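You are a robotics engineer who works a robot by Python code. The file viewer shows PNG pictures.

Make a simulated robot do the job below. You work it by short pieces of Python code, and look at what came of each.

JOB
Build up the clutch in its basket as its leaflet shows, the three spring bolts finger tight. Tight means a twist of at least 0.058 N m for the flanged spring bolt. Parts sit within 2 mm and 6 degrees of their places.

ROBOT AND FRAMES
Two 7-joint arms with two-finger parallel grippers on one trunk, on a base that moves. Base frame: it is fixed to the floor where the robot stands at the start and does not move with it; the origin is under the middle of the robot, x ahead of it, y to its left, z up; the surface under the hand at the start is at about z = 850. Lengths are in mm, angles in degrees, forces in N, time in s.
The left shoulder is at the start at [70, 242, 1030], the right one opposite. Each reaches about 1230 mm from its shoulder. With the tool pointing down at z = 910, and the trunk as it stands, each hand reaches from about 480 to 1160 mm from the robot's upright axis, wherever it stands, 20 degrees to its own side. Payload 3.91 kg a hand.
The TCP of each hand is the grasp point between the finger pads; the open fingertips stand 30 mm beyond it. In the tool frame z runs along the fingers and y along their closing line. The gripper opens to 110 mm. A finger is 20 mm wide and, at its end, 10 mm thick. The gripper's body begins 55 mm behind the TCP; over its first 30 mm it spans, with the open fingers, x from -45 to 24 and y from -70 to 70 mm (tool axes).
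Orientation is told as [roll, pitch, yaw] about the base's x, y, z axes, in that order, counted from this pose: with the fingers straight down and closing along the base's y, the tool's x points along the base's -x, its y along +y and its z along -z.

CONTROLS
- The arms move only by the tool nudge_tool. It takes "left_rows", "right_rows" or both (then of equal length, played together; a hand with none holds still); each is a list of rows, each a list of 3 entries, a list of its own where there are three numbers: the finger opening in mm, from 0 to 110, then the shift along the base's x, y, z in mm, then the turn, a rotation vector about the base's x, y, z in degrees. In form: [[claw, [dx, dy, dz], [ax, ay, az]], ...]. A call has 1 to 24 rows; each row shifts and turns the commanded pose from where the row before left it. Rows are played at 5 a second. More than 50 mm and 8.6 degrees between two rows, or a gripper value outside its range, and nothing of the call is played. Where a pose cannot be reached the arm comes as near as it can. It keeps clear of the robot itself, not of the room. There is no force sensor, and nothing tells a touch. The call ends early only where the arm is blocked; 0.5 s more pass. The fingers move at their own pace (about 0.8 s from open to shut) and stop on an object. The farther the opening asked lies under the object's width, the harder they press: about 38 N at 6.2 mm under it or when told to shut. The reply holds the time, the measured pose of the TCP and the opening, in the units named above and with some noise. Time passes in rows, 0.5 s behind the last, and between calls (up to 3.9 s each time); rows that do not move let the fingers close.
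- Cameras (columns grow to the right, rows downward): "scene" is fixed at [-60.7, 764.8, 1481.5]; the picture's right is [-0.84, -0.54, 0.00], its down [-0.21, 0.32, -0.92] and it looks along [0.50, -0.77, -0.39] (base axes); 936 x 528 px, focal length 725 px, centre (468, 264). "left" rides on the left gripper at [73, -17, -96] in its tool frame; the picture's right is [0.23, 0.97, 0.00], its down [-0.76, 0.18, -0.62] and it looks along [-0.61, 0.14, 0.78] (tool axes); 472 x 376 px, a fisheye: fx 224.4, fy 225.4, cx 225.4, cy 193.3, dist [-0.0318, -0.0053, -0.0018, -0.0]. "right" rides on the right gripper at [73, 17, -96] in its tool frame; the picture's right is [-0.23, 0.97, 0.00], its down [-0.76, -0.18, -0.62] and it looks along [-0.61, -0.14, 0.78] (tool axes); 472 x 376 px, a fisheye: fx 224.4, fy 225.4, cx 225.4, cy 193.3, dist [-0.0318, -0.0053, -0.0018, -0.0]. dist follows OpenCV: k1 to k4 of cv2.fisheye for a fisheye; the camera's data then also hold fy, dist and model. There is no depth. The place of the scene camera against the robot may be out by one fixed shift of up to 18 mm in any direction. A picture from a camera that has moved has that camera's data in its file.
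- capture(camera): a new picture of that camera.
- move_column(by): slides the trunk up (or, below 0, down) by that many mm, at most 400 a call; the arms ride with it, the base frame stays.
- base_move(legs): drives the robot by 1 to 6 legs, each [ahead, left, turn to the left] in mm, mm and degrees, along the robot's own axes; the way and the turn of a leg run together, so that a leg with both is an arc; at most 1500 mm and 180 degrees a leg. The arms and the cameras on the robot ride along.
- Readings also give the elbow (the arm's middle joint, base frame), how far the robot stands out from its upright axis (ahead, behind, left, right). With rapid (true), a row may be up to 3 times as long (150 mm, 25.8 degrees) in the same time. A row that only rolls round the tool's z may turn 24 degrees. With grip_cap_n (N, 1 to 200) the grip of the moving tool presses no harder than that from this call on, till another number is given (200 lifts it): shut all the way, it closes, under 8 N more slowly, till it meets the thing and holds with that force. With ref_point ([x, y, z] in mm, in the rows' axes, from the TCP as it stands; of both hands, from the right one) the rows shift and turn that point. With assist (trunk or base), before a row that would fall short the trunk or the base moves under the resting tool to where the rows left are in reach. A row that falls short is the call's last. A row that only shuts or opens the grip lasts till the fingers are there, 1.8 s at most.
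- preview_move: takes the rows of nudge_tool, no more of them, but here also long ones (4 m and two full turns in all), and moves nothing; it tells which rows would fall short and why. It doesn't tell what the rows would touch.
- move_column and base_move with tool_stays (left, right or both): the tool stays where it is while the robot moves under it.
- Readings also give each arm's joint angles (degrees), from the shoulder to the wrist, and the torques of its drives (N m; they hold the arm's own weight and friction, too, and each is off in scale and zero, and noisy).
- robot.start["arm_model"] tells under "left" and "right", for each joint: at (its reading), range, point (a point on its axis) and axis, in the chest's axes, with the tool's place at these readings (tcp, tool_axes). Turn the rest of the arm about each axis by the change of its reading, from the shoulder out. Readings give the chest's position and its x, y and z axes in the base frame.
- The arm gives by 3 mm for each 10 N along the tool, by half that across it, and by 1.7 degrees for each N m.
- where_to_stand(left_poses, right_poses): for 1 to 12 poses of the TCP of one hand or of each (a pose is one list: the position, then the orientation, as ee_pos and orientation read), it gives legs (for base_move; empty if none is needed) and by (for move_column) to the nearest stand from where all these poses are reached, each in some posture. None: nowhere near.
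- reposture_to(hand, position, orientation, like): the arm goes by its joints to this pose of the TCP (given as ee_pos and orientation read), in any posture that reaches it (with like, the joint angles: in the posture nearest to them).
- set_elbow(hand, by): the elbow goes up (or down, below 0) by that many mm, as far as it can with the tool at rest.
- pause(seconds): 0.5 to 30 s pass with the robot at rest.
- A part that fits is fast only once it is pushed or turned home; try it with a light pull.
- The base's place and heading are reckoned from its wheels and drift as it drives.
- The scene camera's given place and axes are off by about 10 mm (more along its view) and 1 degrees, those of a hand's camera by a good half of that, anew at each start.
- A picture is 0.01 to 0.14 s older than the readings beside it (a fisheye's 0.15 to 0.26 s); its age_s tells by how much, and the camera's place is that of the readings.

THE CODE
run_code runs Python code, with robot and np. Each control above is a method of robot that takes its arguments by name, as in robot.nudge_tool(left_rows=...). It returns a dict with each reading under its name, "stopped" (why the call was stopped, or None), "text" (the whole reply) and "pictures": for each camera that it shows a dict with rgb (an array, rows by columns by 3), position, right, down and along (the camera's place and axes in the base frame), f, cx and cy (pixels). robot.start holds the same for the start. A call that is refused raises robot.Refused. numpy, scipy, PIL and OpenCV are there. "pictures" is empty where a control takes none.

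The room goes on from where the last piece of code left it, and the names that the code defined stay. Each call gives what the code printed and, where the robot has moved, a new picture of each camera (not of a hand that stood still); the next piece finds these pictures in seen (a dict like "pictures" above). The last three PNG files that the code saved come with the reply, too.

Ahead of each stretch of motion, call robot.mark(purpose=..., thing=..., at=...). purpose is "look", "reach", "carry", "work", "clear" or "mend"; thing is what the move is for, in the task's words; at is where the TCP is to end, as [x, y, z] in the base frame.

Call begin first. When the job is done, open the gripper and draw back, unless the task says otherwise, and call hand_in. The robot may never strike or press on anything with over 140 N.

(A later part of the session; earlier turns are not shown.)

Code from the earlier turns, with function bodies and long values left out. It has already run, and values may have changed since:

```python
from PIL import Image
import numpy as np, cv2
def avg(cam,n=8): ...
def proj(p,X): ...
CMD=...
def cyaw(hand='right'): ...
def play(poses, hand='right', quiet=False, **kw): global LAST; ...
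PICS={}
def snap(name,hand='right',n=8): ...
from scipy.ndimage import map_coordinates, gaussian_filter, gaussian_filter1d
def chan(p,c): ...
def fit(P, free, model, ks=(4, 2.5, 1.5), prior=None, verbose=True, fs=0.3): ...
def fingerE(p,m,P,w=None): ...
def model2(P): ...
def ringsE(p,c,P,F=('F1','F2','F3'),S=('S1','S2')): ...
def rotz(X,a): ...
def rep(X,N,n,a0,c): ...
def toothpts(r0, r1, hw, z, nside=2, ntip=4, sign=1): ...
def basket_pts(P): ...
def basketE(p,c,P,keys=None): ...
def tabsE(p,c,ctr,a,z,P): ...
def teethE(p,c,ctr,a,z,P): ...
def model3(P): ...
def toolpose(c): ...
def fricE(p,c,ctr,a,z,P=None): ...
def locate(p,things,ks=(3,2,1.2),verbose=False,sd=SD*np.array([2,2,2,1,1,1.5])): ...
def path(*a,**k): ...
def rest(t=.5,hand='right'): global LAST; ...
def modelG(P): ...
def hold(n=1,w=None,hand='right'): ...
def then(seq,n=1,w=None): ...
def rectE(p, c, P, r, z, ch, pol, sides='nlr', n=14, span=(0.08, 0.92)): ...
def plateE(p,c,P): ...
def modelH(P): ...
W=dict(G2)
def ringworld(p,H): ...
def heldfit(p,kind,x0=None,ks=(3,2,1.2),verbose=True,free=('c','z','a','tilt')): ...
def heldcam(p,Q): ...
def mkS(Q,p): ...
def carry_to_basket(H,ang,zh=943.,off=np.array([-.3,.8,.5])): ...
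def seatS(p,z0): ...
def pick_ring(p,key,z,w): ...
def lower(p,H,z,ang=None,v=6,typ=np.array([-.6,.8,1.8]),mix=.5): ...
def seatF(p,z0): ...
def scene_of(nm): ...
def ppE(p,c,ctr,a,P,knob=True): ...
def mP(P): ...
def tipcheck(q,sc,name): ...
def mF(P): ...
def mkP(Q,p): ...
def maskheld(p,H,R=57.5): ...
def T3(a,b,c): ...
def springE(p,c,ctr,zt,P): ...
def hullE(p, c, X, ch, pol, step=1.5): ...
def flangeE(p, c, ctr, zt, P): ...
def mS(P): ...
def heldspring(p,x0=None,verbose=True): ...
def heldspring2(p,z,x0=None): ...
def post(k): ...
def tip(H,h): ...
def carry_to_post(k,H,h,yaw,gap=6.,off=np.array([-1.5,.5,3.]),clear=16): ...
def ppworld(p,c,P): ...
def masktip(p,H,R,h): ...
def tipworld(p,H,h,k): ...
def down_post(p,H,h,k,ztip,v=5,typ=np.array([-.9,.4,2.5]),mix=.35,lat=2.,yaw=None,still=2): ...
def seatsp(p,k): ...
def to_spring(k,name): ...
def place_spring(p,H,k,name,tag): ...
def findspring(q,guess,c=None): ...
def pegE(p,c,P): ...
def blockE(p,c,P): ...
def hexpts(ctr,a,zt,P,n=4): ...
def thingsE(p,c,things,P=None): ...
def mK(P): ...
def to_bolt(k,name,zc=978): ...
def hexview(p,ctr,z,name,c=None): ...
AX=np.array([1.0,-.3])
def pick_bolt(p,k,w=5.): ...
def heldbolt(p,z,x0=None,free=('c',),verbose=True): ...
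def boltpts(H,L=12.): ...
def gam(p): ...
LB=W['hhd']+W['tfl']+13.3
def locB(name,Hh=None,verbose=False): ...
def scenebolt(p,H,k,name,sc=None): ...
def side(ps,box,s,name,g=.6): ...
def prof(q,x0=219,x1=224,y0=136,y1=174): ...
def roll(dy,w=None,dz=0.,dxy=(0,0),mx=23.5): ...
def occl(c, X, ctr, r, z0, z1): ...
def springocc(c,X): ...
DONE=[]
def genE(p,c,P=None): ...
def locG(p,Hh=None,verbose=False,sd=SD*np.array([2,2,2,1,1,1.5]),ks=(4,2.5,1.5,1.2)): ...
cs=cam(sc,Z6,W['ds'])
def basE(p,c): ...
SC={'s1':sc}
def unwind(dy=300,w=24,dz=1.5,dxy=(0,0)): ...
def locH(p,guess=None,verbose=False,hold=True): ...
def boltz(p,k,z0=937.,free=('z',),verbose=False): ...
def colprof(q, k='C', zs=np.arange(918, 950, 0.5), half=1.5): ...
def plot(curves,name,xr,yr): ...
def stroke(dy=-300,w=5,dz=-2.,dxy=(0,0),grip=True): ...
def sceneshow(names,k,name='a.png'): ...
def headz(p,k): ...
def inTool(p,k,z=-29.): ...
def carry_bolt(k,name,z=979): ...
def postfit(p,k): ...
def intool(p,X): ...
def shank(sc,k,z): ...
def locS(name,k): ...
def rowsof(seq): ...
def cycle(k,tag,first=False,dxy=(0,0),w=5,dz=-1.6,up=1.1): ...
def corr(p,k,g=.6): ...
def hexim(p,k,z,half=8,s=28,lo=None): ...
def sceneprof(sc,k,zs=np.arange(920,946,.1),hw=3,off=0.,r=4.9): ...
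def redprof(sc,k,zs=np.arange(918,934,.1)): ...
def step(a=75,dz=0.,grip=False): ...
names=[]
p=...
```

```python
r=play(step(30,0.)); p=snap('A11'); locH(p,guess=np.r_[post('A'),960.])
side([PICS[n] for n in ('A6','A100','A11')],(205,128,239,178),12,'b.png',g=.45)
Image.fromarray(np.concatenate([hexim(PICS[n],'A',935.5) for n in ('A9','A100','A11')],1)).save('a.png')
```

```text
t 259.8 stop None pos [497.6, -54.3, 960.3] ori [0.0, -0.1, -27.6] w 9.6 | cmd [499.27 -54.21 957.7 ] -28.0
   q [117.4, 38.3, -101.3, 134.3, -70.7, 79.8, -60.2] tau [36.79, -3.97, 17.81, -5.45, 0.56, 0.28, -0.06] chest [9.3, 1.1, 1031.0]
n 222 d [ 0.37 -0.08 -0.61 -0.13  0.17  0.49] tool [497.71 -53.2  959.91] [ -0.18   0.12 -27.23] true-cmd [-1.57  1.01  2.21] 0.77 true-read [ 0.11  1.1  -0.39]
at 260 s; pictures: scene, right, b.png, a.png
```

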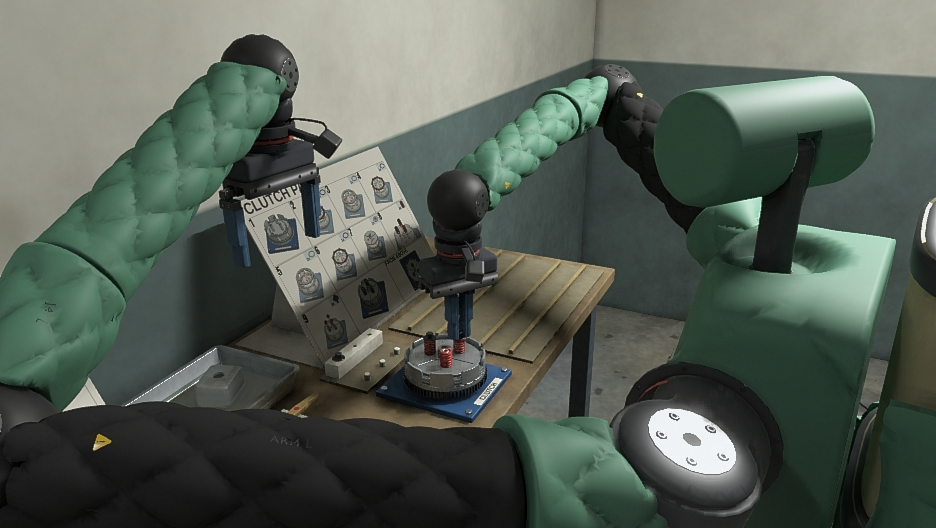

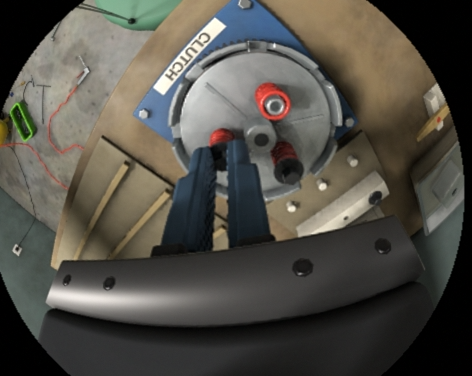

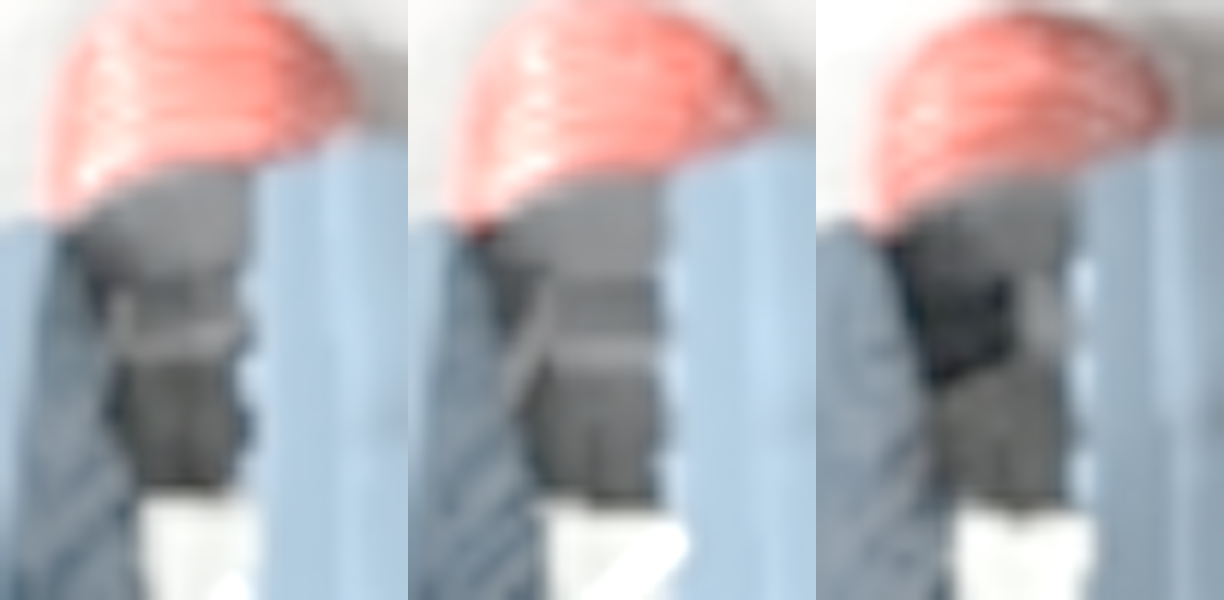

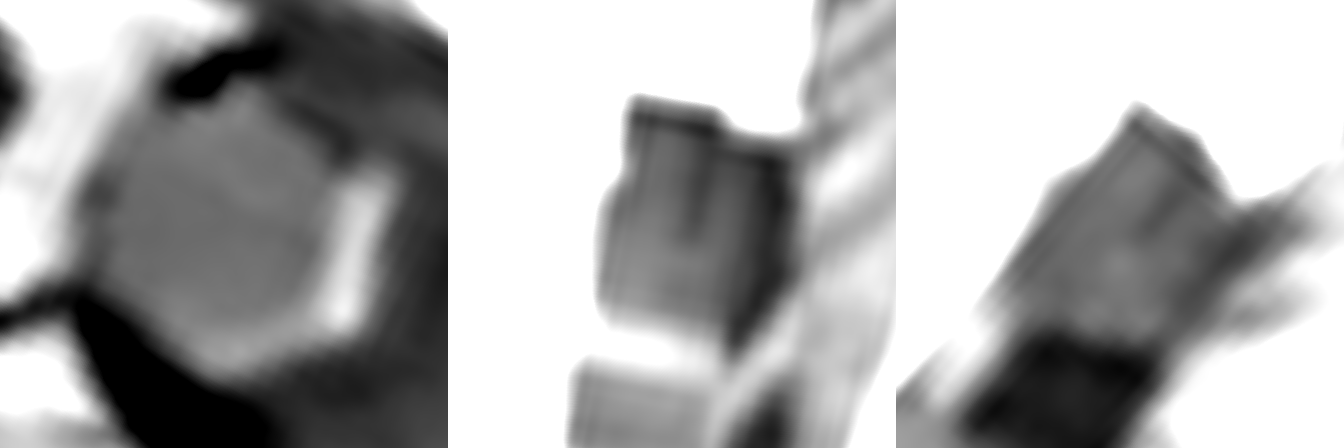

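```python
c0=CMD['right']['p'].copy(); y=cyaw()
play(then([(c0+[0,0,1.6],y,0),(c0+[0,0,3.2],y,0)],2))
p=snap('A12'); locH(p,guess=np.r_[post('A'),960.])
side([PICS[n] for n in ('A11','A12')],(205,128,239,178),12,'b.png',g=.45)
Image.fromarray(np.concatenate([hexim(PICS[n],'C',935.9) for n in ('r5','A11','A12')],1)).save('a.png')
```

```text
t 260.7 stop None pos [497.6, -54.3, 960.3] ori [0.0, 0.0, -27.7] w 9.6 | cmd [499.27 -54.21 960.9 ] -28.0
   q [117.4, 38.3, -101.2, 134.3, -70.6, 79.8, -60.1] tau [40.14, -3.97, 21.82, -8.24, 0.02, 0.02, 0.02] chest [9.6, 0.8, 1030.9]
n 225 d [ 0.9   0.29 -0.57 -0.02  0.13 -0.21] tool [497.72 -53.24 959.9 ] [ -0.11   0.21 -27.98] true-cmd [-1.56  0.97 -1.  ] 0.02 true-read [ 0.12  1.06 -0.4 ]
at 261 s; pictures: scene, b.png, a.png
```

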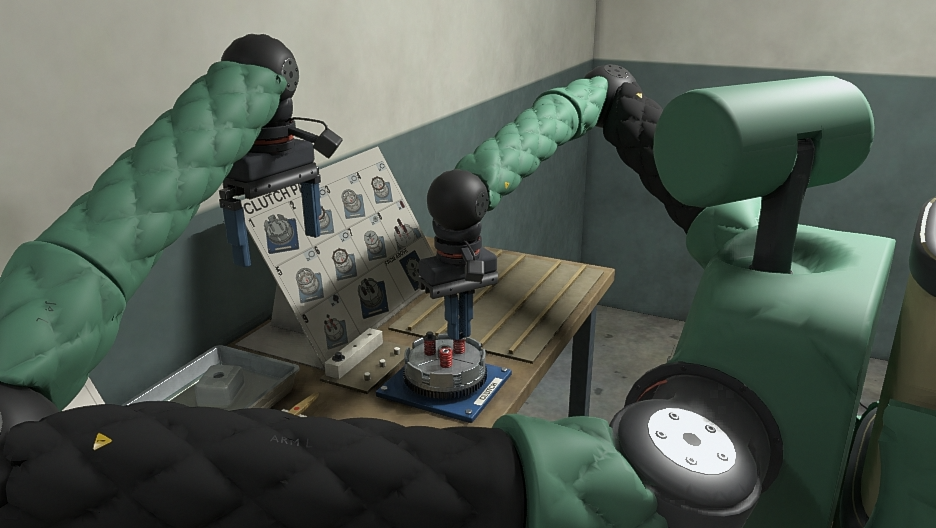

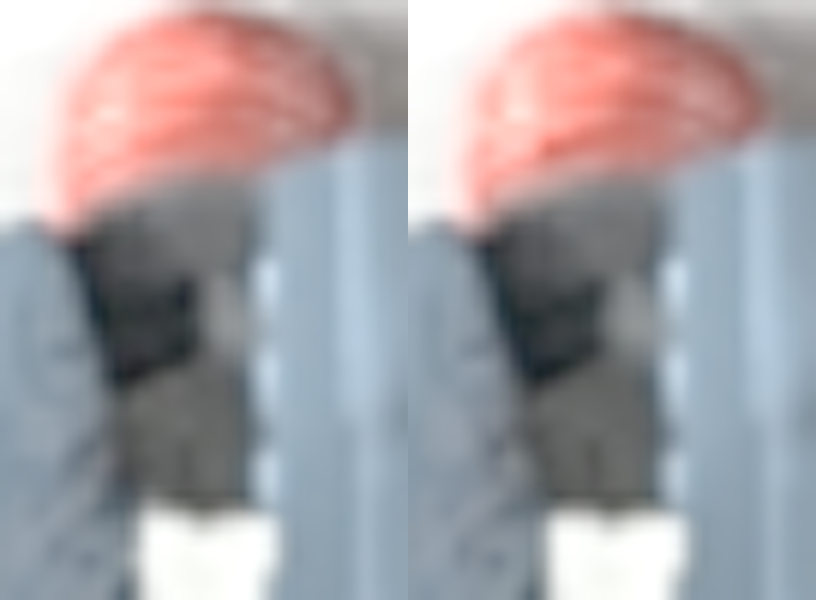

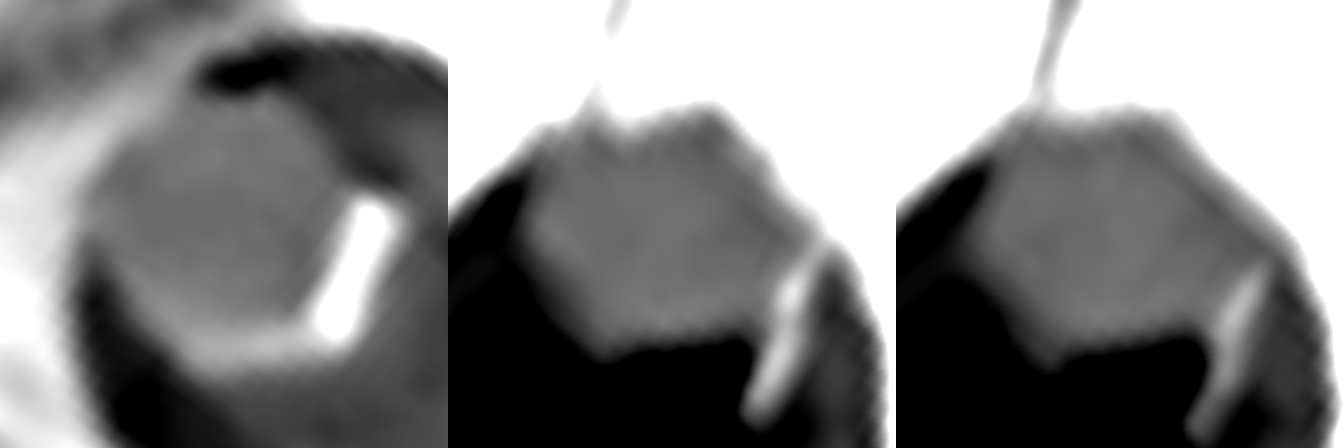

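```python
DONE.append('A')
c0=CMD['right']['p'].copy()
robot.mark(purpose='clear',thing='second spring bolt',at=[float(c0[0]),float(c0[1]),972])
play(hold(1,w=24),quiet=True)
T=np.array([535.2,-27.3,958.3])
robot.mark(purpose='reach',thing='first spring bolt',at=[535,-27.2,960.5])
seq=path([[c0[0],c0[1],974],[T[0],T[1],974],T],yaw=67,rad=7,v=12,yr=(.1,.85))
print([(np.round(s[0],1).tolist(),round(s[1])) for s in seq])
play(then(seq,2))
p=locS('C6','C'); print(headz(p,'C')); boltz(p,'C',z0=935.5)
side([PICS['r5'],p],(200,128,244,178),12,'b.png')
```

```text
[([499.3, -54.2, 962.6], -28), ([499.3, -54.2, 964.8], -28), ([499.3, -54.2, 967.4], -28), ([499.7, -53.9, 970.3], -23), ([501.3, -52.7, 972.8], -17), ([503.9, -50.7, 973.9], -11), ([506.9, -48.5, 974.0], -4), ([510.1, -46.1, 974.0], 4), ([513.3, -43.7, 974.0], 11), ([516.6, -41.2, 974.0], 19), ([519.9, -38.7, 974.0], 27), ([523.2, -36.3, 974.0], 34), ([526.5, -33.8, 974.0], 42), ([529.6, -31.5, 974.0], 49), ([532.6, -29.3, 973.3], 56), ([534.6, -27.8, 970.9], 62), ([535.2, -27.3, 967.7], 67), ([535.2, -27.3, 964.8], 67), ([535.2, -27.3, 962.2], 67), ([535.2, -27.3, 960.0], 67), ([535.2, -27.3, 958.3], 67)]
t 266.1 stop None pos [532.9, -27.8, 960.5] ori [0.1, 0.1, 66.9] w 23.9 | cmd [535.2 -27.3 958.3] 67.0
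   q [107.2, 35.8, -91.8, 128.9, -74.3, 87.7, -154.2] tau [39.33, -2.06, 19.58, -4.14, 0.03, -0.26, -0.24] chest [9.4, 1.4, 1030.4]
d [ 1.69 -0.4  -0.24  0.01  0.2  -0.17] tool [534.09 -28.29 960.28] [ 0.31  0.15 66.72] true-cmd [-1.11 -0.99  1.98] -0.28 true-read [ 1.19 -0.49 -0.22]
bolt in tool [ 1.47 -0.53]
(np.float64(936.75), np.float64(928.3))
head top 935.87 flange bottom 927.26 off [0. 0.] r 10.13
at 266 s; pictures: scene, right, b.png
```

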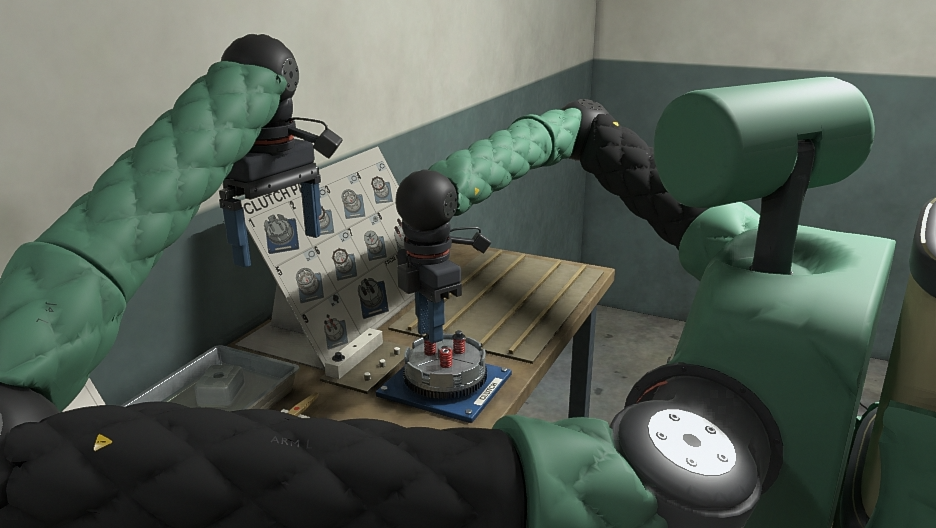

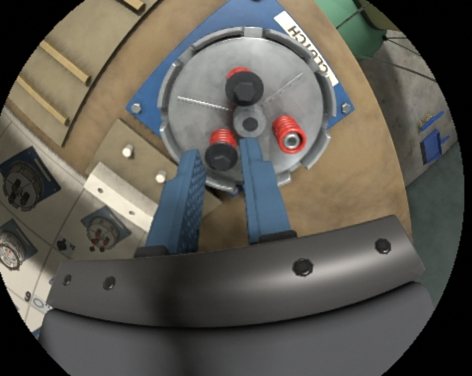

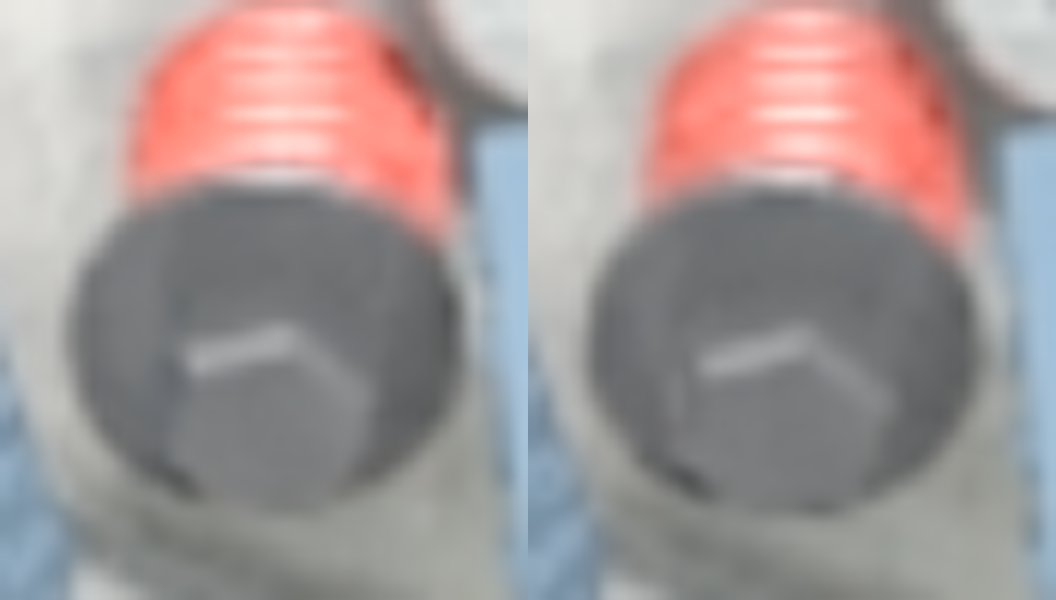

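```python
robot.mark(purpose='work',thing='first spring bolt',at=[535,-27.2,960])
def step(a=75,dz=0.,grip=False,dxy=(0,0)):
    c0=CMD['right']['p'].copy(); c1=c0+np.r_[dxy,dz]; y=cyaw(); n=int(np.ceil((a-8)/18))
    return then(([(c0,y,0)] if grip else [])+[(c1,y-8,0)]+[(c1,y-8-(a-8)*(i+1)/n,0) for i in range(n)],2)
names=[]
for i in range(4):
    r=play(step(45,-.5 if i==0 else -.1,grip=i==0,dxy=(.4,.4) if i==0 else (0,0))); n='C7%d'%i; p=snap(n); locH(p,guess=np.r_[post('C'),960.]); names.append(n)
    if r['right_width']>9.0 or r['stopped']: break
side([PICS[n] for n in ['C6']+names],(205,128,239,178),int(min(12,38/(1+len(names)))),'b.png',g=.45)
Image.fromarray(np.concatenate([hexim(PICS[n],'C',935.6,s=20) for n in ['C6']+names],1)).save('a.png')
```

```text
t 267.9 stop None pos [535.2, -26.0, 959.6] ori [-0.3, 0.1, 22.3] w 9.9 | cmd [535.6 -26.9 957.8] 22.0
   q [111.4, 35.3, -96.2, 128.9, -73.1, 84.5, -110.3] tau [38.95, -4.0, 20.45, -2.32, 0.96, -0.78, -0.06] chest [10.6, 1.2, 1030.6]
n 230 d [ 0.85 -1.63  0.25 -0.07  0.35  0.34] tool [534.71 -27.11 960.3 ] [-0.29  0.23 22.51] true-cmd [-0.89 -0.21  2.5 ] 0.51 true-read [-0.49 -1.11  0.7 ]
at 268 s; pictures: scene, right, b.png, a.png
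```

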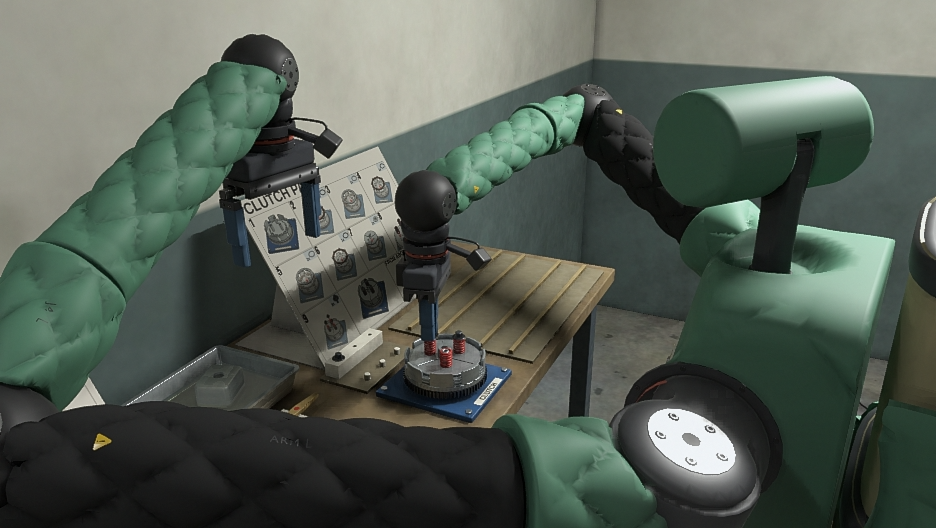

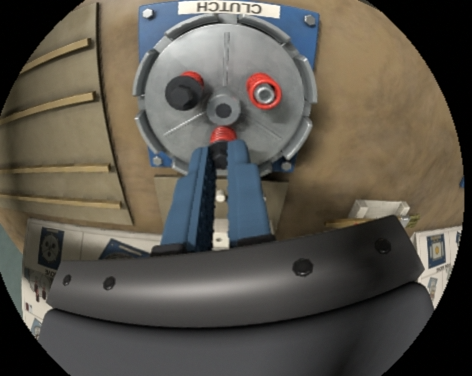

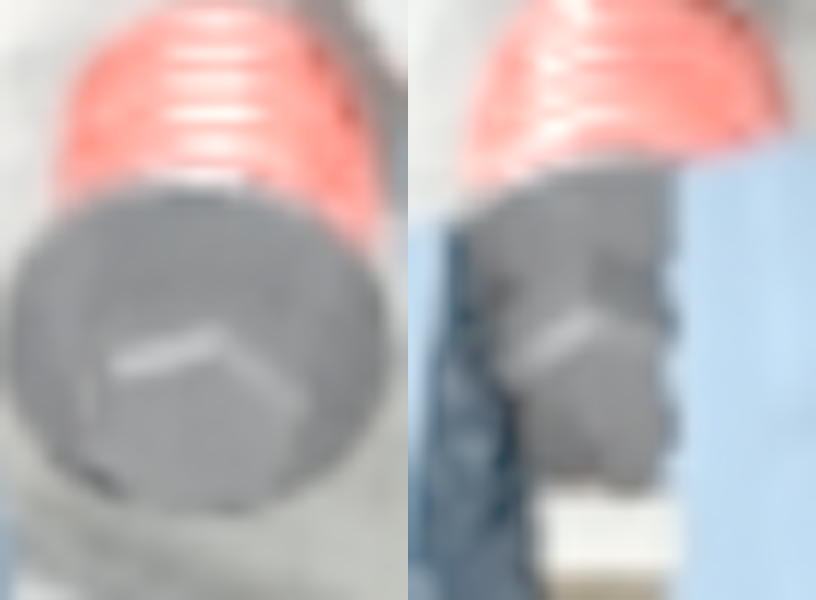

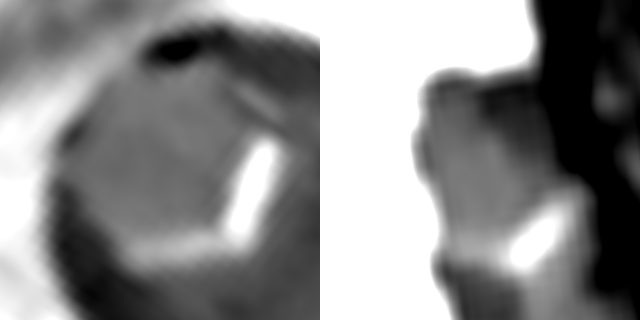

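```python
r=play(step(54,0.)); p=snap('C8'); locH(p,guess=np.r_[post('C'),960.])
side([PICS[n] for n in ('C70','C8','A11')],(205,128,239,178),12,'b.png',g=.45)
Image.fromarray(np.concatenate([hexim(PICS[n],'C',935.6) for n in ('C6','C70','C8')],1)).save('a.png')
```

```text
t 269.7 stop None pos [531.8, -25.8, 960.0] ori [-0.3, -0.1, -31.7] w 9.7 | cmd [535.6 -26.9 957.8] -32.0
   q [116.5, 34.7, -101.3, 128.9, -70.8, 80.2, -57.9] tau [38.38, -2.56, 20.59, -5.65, -0.2, -0.3, 0.13] chest [8.8, 1.2, 1028.2]
n 206 d [ 1.74  0.29 -1.14  0.01  0.35 -0.34] tool [533.29 -25.71 959.56] [ -0.38   0.12 -32.01] true-cmd [-2.31  1.19  1.76] -0.01 true-read [ 1.49  0.09 -0.44]
at 270 s; pictures: scene, right, b.png, a.png
```

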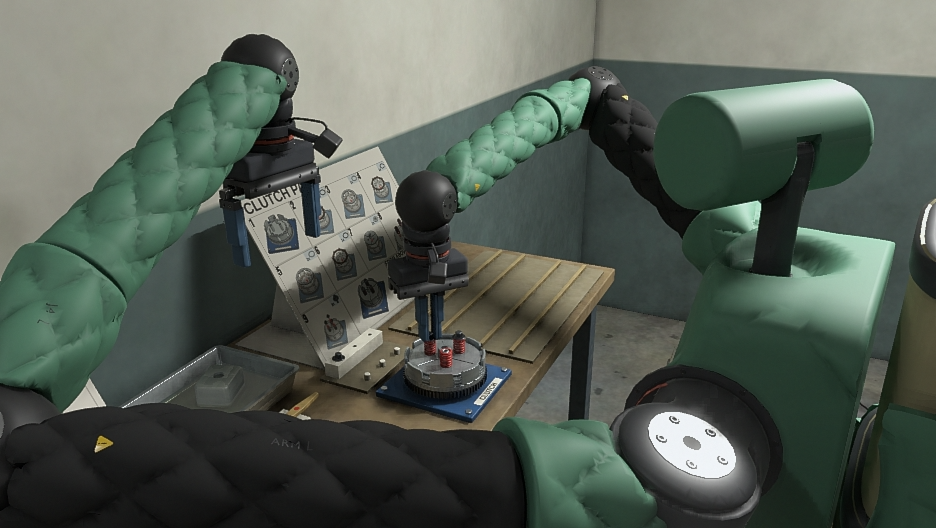

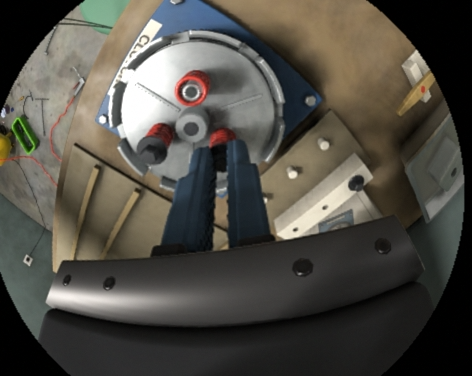

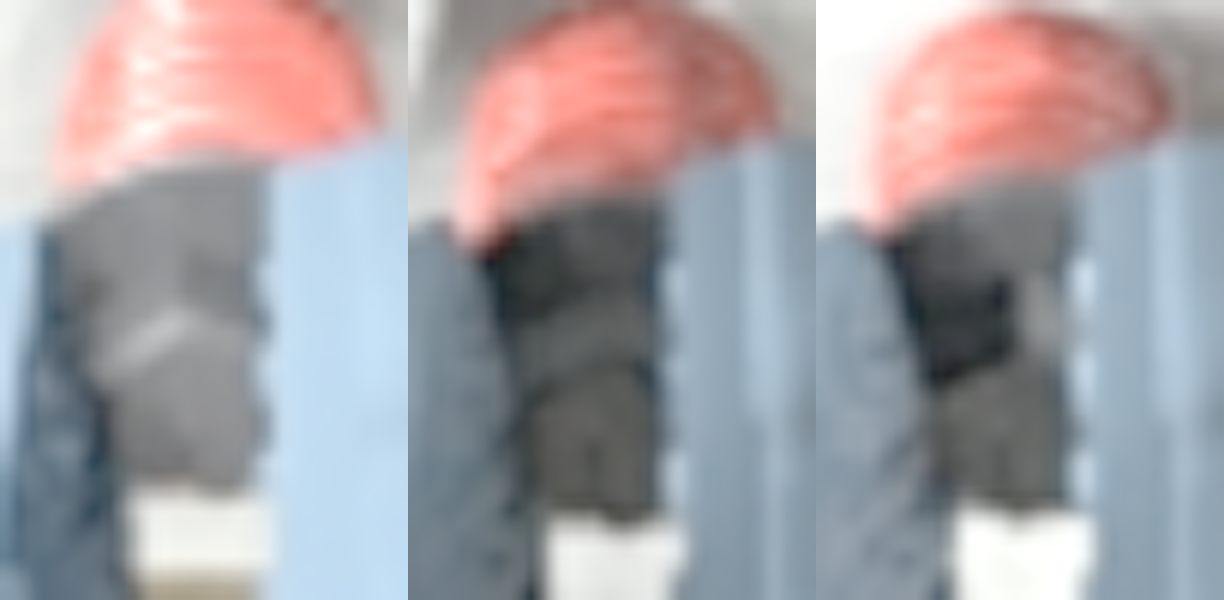

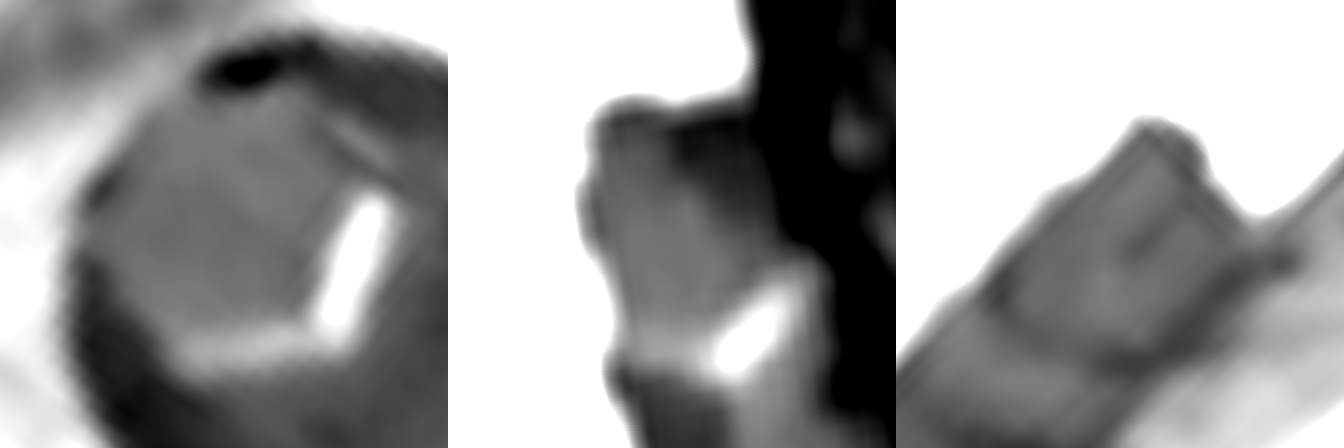

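```python
c0=CMD['right']['p'].copy()
robot.mark(purpose='clear',thing='first spring bolt',at=[float(c0[0]),float(c0[1]),976])
play(hold(1,w=20),quiet=True)
to_bolt('b3','third spring bolt')
p=snap('m3'); locate(p,['pegs','K','b3'])
Qb=fit(dict(c=W['b3']),['c'],lambda Q:flangeE(p,p['c'],Q['c'],W['zhd'],W),ks=(3,2,1.2)); print(Qb['c']-W['b3'])
hexview(p,W['b3'],float(W['zhd']),'a.png')
sc=avg('scene',10); SC['doneA']=sc; u=proj(cs,np.r_[post('C'),925]).astype(int); side([sc],(u[0]-22,u[1]-22,u[0]+45,u[1]+30),15,'b.png',g=.7)
```

```text
t 274.0 stop None pos [671.3, 35.1, 925.6] ori [0.0, 0.1, 7.0] w 19.7 | cmd [673.64  35.45 922.  ] 7.0
   q [107.1, 26.6, -99.6, 110.0, -76.7, 83.1, -105.8] tau [44.46, -0.31, 21.69, -4.17, 0.24, -0.25, -0.03] chest [10.1, 0.9, 1031.2]
d [-0.69  0.11  1.1   0.04  0.03  0.2 ] tool [670.88  35.96 926.18] [-0.1  -0.05  7.24] true-cmd [-2.76  0.51  4.18] 0.24 true-read [-0.42  0.86  0.58]
n 18 mad px 0.095
   c [671.68  35.82] +- [0.03 0.02]
[ 0.0402253 -0.1280051]
at 274 s; pictures: scene, right, a.png, b.png
```

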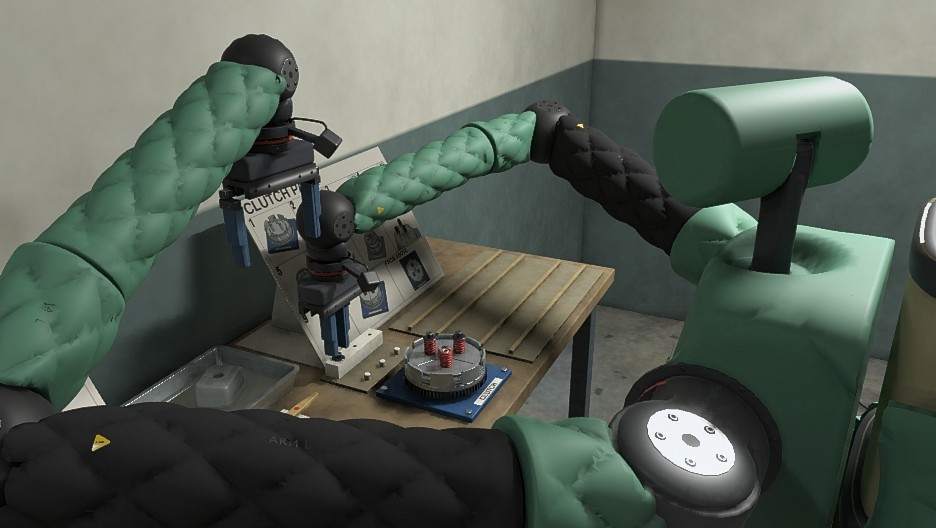

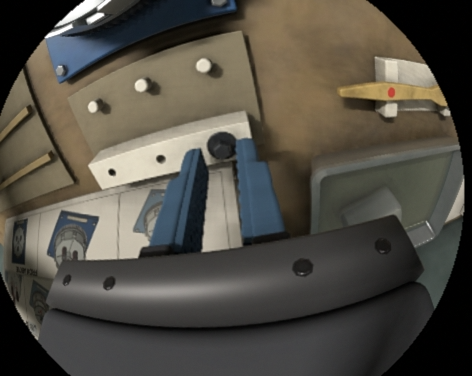

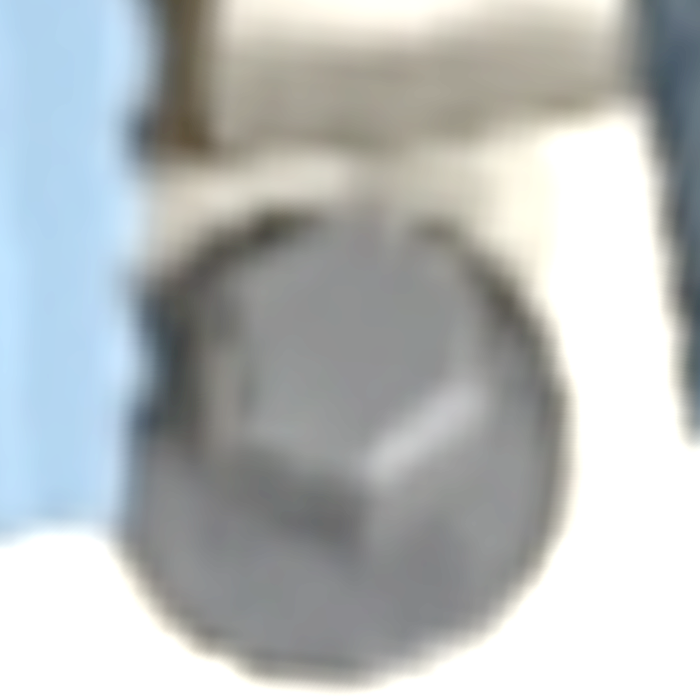

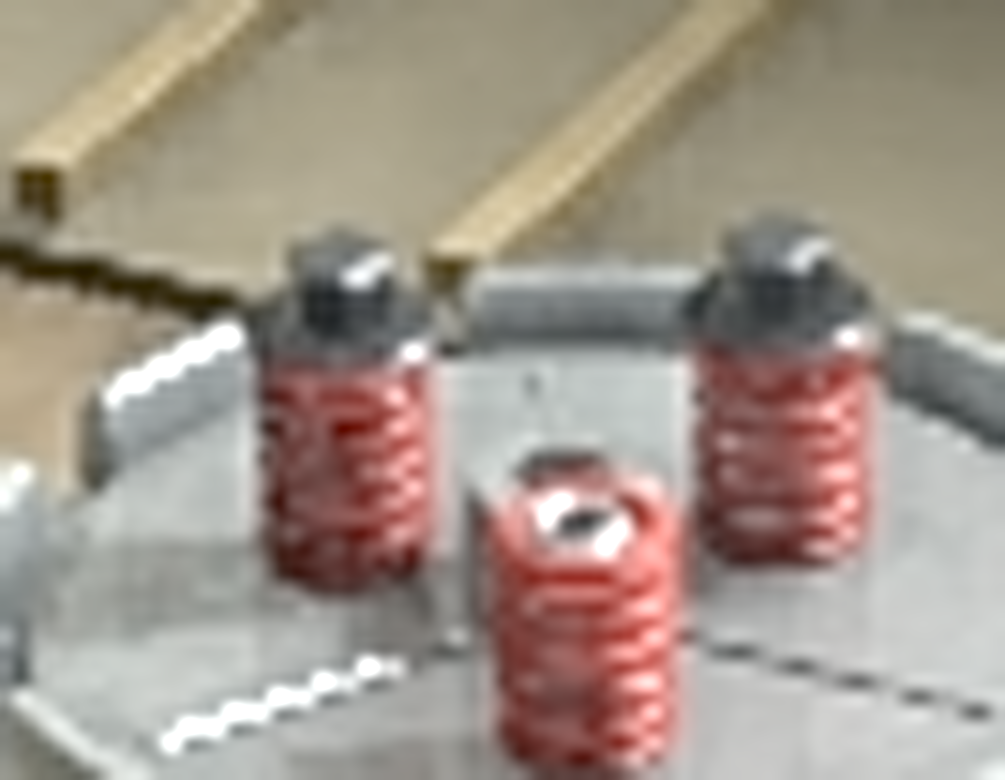

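```python
pick_bolt(p,'b3')
p=snap('n3'); 
masktip(p,dict(c=AX,z=-33.,tilt=[0,0]),10.5,3); locate(p,['pegs','K'])
print('bolt in tool',intool(p,np.r_[W['b3'],W['zhd']]))
side([PICS['n1'],PICS['n2'],PICS['n3']],(200,128,244,178),9,'b.png')
```

```text
t 276.0 stop None pos [670.1, 36.1, 912.0] ori [-0.3, 0.2, 7.1] w 10.1 | cmd [673.38  35.61 909.02] 7.0
   q [106.9, 26.2, -100.7, 110.0, -77.2, 82.3, -105.6] tau [43.06, -1.67, 21.33, -4.67, 0.09, -0.58, 0.03] chest [9.6, 1.3, 1030.5]
d [-0.75  1.33  1.58  0.06  0.03  0.03] tool [670.87  37.11 913.83] [-0.19  0.17  7.18] true-cmd [-2.51  1.5   4.81] 0.18 true-read [0.77 1.01 1.83]
bolt in tool [  0.69759403  -1.16679365 -26.37488368]
at 276 s; pictures: scene, right, b.png
```

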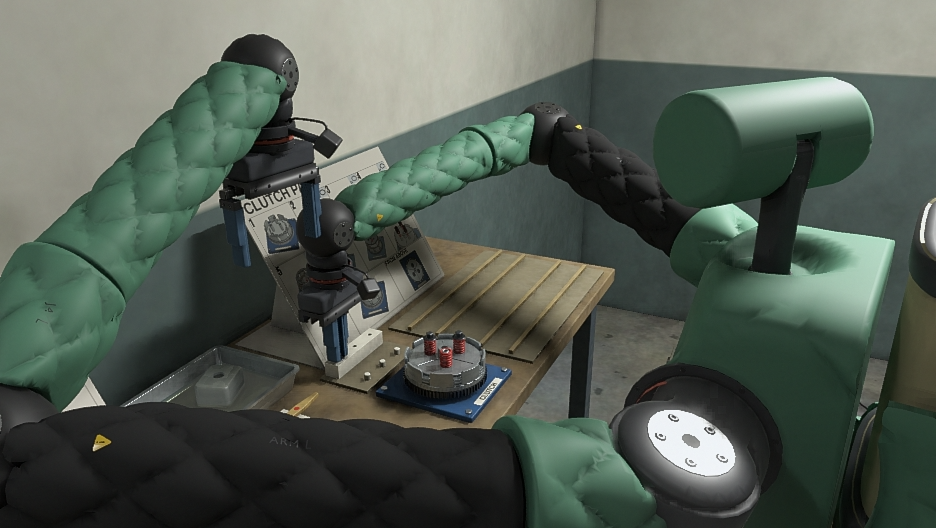

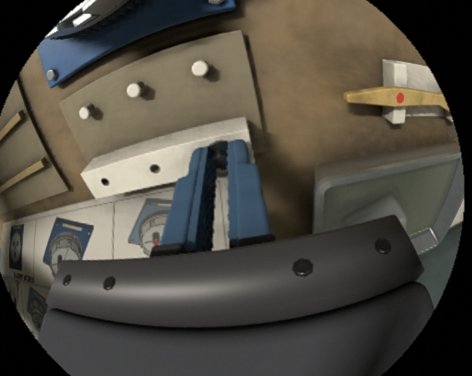

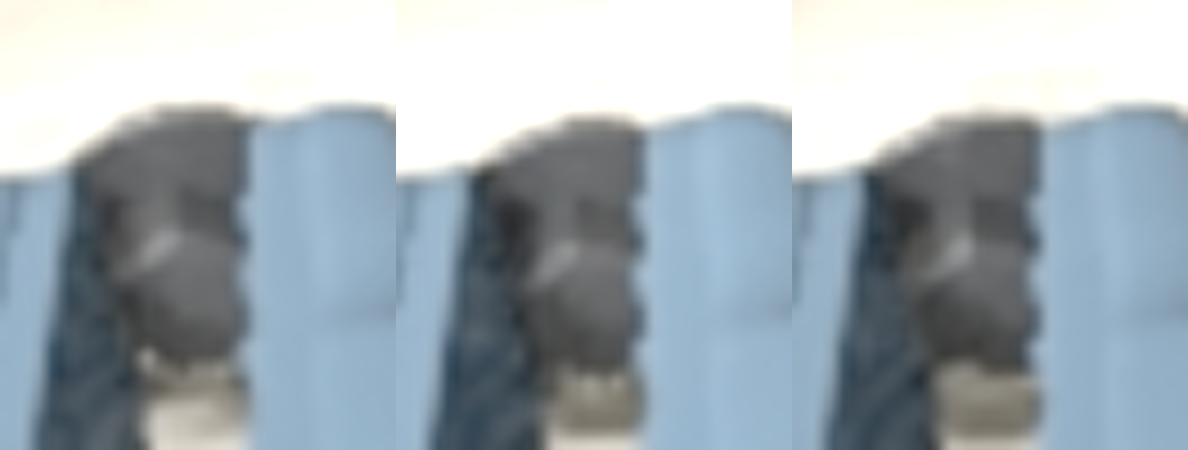

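```python
k='B'; c0=CMD['right']['p'].copy(); T=np.r_[post(k),978.5]-[-.6,-.3,2.4]-rotz([.9,0,0],77)
seq=then(path([[c0[0],c0[1],978],np.r_[T[:2],994],T],yaw=77,rad=20,v=26,yr=(.2,.94)),2)
pr=robot.preview_move(right_rows=rowsof(seq)[:24])['text']; print(len(seq),pr[:300])
print([(np.round(s[0],0).tolist(),round(s[1])) for s in seq])
assert 'every row' in pr
robot.mark(purpose='carry',thing='third spring bolt',at=[float(post(k)[0]),float(post(k)[1]),964])
play(seq)
p=locS('o3','B'); pc=postfit(p,'B'); print('hole in tool',intool(p,np.r_[pc,925]))
print(prof(PICS['o1c'])); print(prof(PICS['o2'])); print(prof(p))
side([PICS['o2'],PICS['o3']],(200,122,244,178),12,'b.png')
H3=dict(c=np.array([.9,.1]),z=-25.5,tilt=np.zeros(2)); tipworld(p,H3,LB,'B'); sc=SC['o3']=avg('scene',12); scenebolt(p,H3,'B','a.png',sc)
plot([shank(sc,'B',z)+(str(z),) for z in (937,935,933,925)],'c.png',(-8,8),(0,220))
```

```text
18 every row is in reach
[([673.0, 36.0, 918.0], 7), ([673.0, 36.0, 930.0], 7), ([673.0, 36.0, 944.0], 7), ([673.0, 36.0, 960.0], 7), ([666.0, 34.0, 976.0], 13), ([648.0, 29.0, 980.0], 21), ([628.0, 24.0, 982.0], 28), ([608.0, 19.0, 984.0], 35), ([589.0, 14.0, 986.0], 43), ([569.0, 9.0, 987.0], 50), ([550.0, 4.0, 989.0], 57), ([533.0, -0.0, 991.0], 64), ([517.0, -4.0, 992.0], 70), ([503.0, -8.0, 992.0], 75), ([495.0, -10.0, 985.0], 77), ([494.0, -10.0, 976.0], 77), ([494.0, -10.0, 976.0], 77), ([494.0, -10.0, 976.0], 77)]
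t 279.7 stop None pos [492.3, -8.3, 979.0] ori [0.0, 0.4, 77.2] w 10.1 | cmd [493.9  -10.16 976.1 ] 77.0
   q [108.3, 33.3, -88.7, 131.6, -71.4, 88.7, -158.9] tau [38.87, -0.96, 18.46, -4.99, 0.02, -0.37, 0.03] chest [9.0, 1.5, 1028.6]
d [ 1.61 -0.53  1.12  0.08  0.14 -0.03] tool [493.77  -9.76 980.3 ] [ 0.15  0.29 77.16] true-cmd [-0.13  0.4   4.2 ] 0.16 true-read [ 1.47 -1.46  1.3 ]
bolt in tool [0.26 0.22]
n 27 mad px 0.274
   c [493.52  -9.79] +- [0.08 0.06]
post seen off [ 0.02 -0.2 ]
hole in tool [  0.1932254    0.08834904 -55.3016387 ]
[ 92 136 202 161 100  69  46  40  41  41  40  40  39  38  39  39  42  61
  87  82  61  45  42  42  41  41  42  42  41  40  40  40  41  48  58  59
  59  59]
[ 92  64  61  60  77 101  97  64  44  43  45  44  44  42  40  39  40  42
  53  79  84  71  51  46  46  47  47  47  46  45  45  45  45  47  55  65
  73  77]
[ 97  71  64  61  83 105  64  42  41  42  42  41  41  40  38  38  39  45
  62  89  81  61  47  45  45  45  45  45  43  42  41  41  41  53  80  90
  93  92]
tip [493.7   -9.06 932.88] err [0.19 0.52]
at 280 s; pictures: scene, right, b.png, a.png, c.png
```

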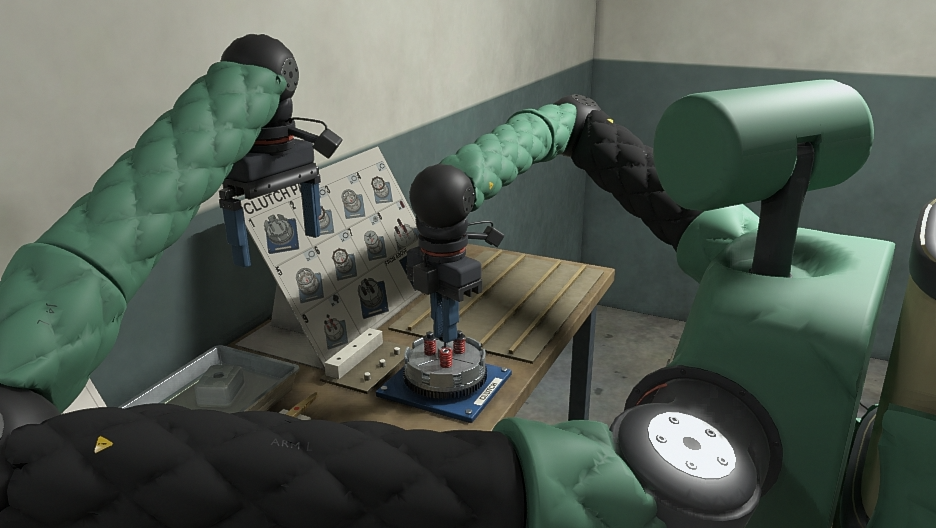

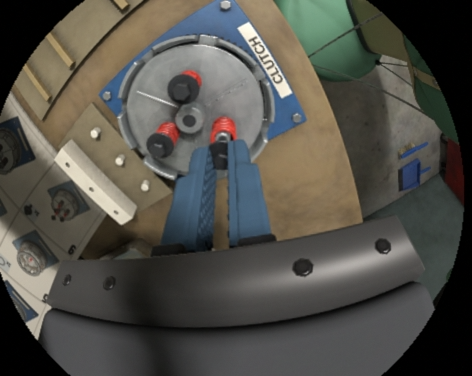

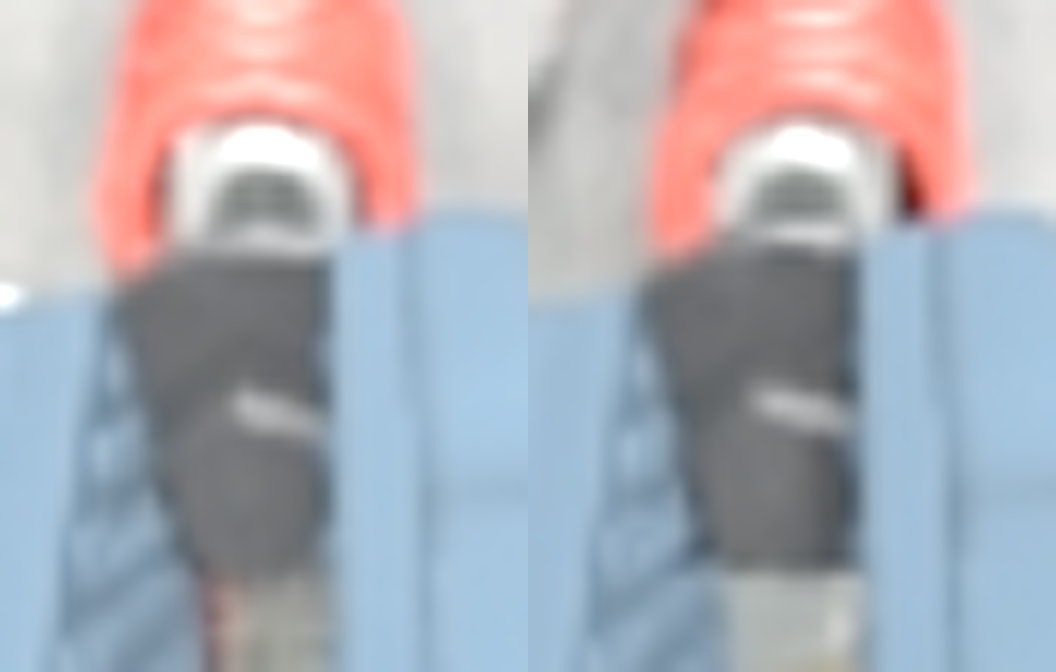

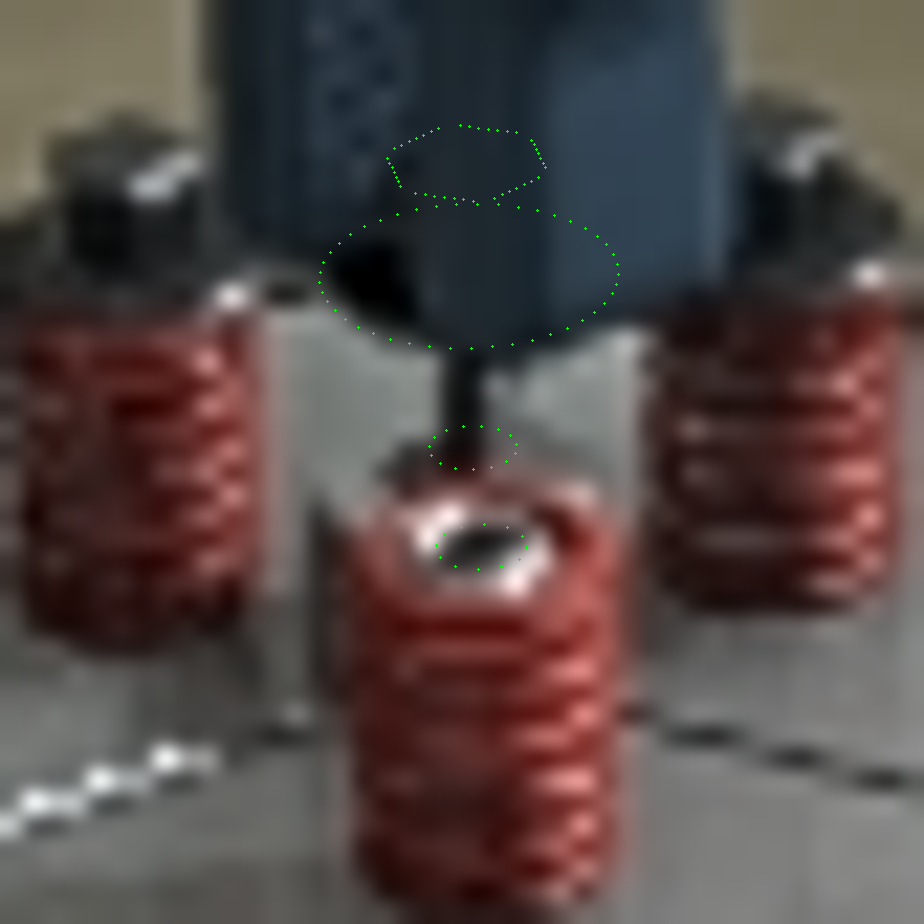

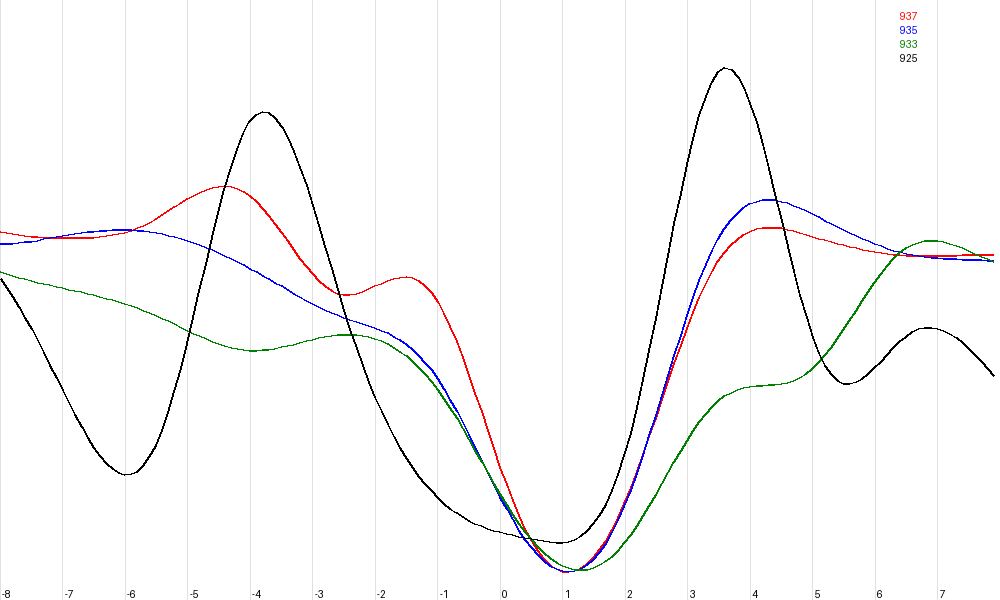

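```python
robot.mark(purpose='work',thing='third spring bolt',at=[493.5,-9.6,960])
c0=CMD['right']['p'].copy()
seq=[(c0+[0,0,-z],77,5) for z in [1.6,3.6,5.4,6.8,8.,9.]]
play(then(seq,2))
p=locS('k1','B'); print(prof(PICS['o3'])); print(prof(p))
side([PICS['o3'],p],(200,128,244,178),12,'b.png'); scenebolt(p,H3,'B','a.png')
```

```text
t 281.4 stop None pos [492.4, -8.4, 970.2] ori [0.0, 0.3, 77.1] w 10.1 | cmd [493.9  -10.16 967.1 ] 77.0
   q [107.5, 33.3, -89.1, 132.0, -72.5, 88.3, -158.6] tau [38.03, 0.0, 19.0, -4.04, 0.45, -0.05, 0.05] chest [9.2, 1.6, 1028.6]
d [ 1.37 -3.1  -0.17  0.01  0.06 -0.1 ] tool [492.76  -9.86 969.87] [-5.000e-02  2.900e-01  7.705e+01] true-cmd [-1.14  0.3   2.77] 0.05 true-read [ 0.36 -1.46 -0.33]
bolt in tool [ 0.58 -0.64]
[ 97  71  64  61  83 105  64  42  41  42  42  41  41  40  38  38  39  45
  62  89  81  61  47  45  45  45  45  45  43  42  41  41  41  53  80  90
  93  92]
[133 100  89  92 104 105  62  42  40  41  42  41  41  40  38  38  38  44
  60  86  79  60  47  46  46  46  46  46  44  43  43  42  42  50  68  75
  75  70]
at 281 s; pictures: scene, right, b.png, a.png
```

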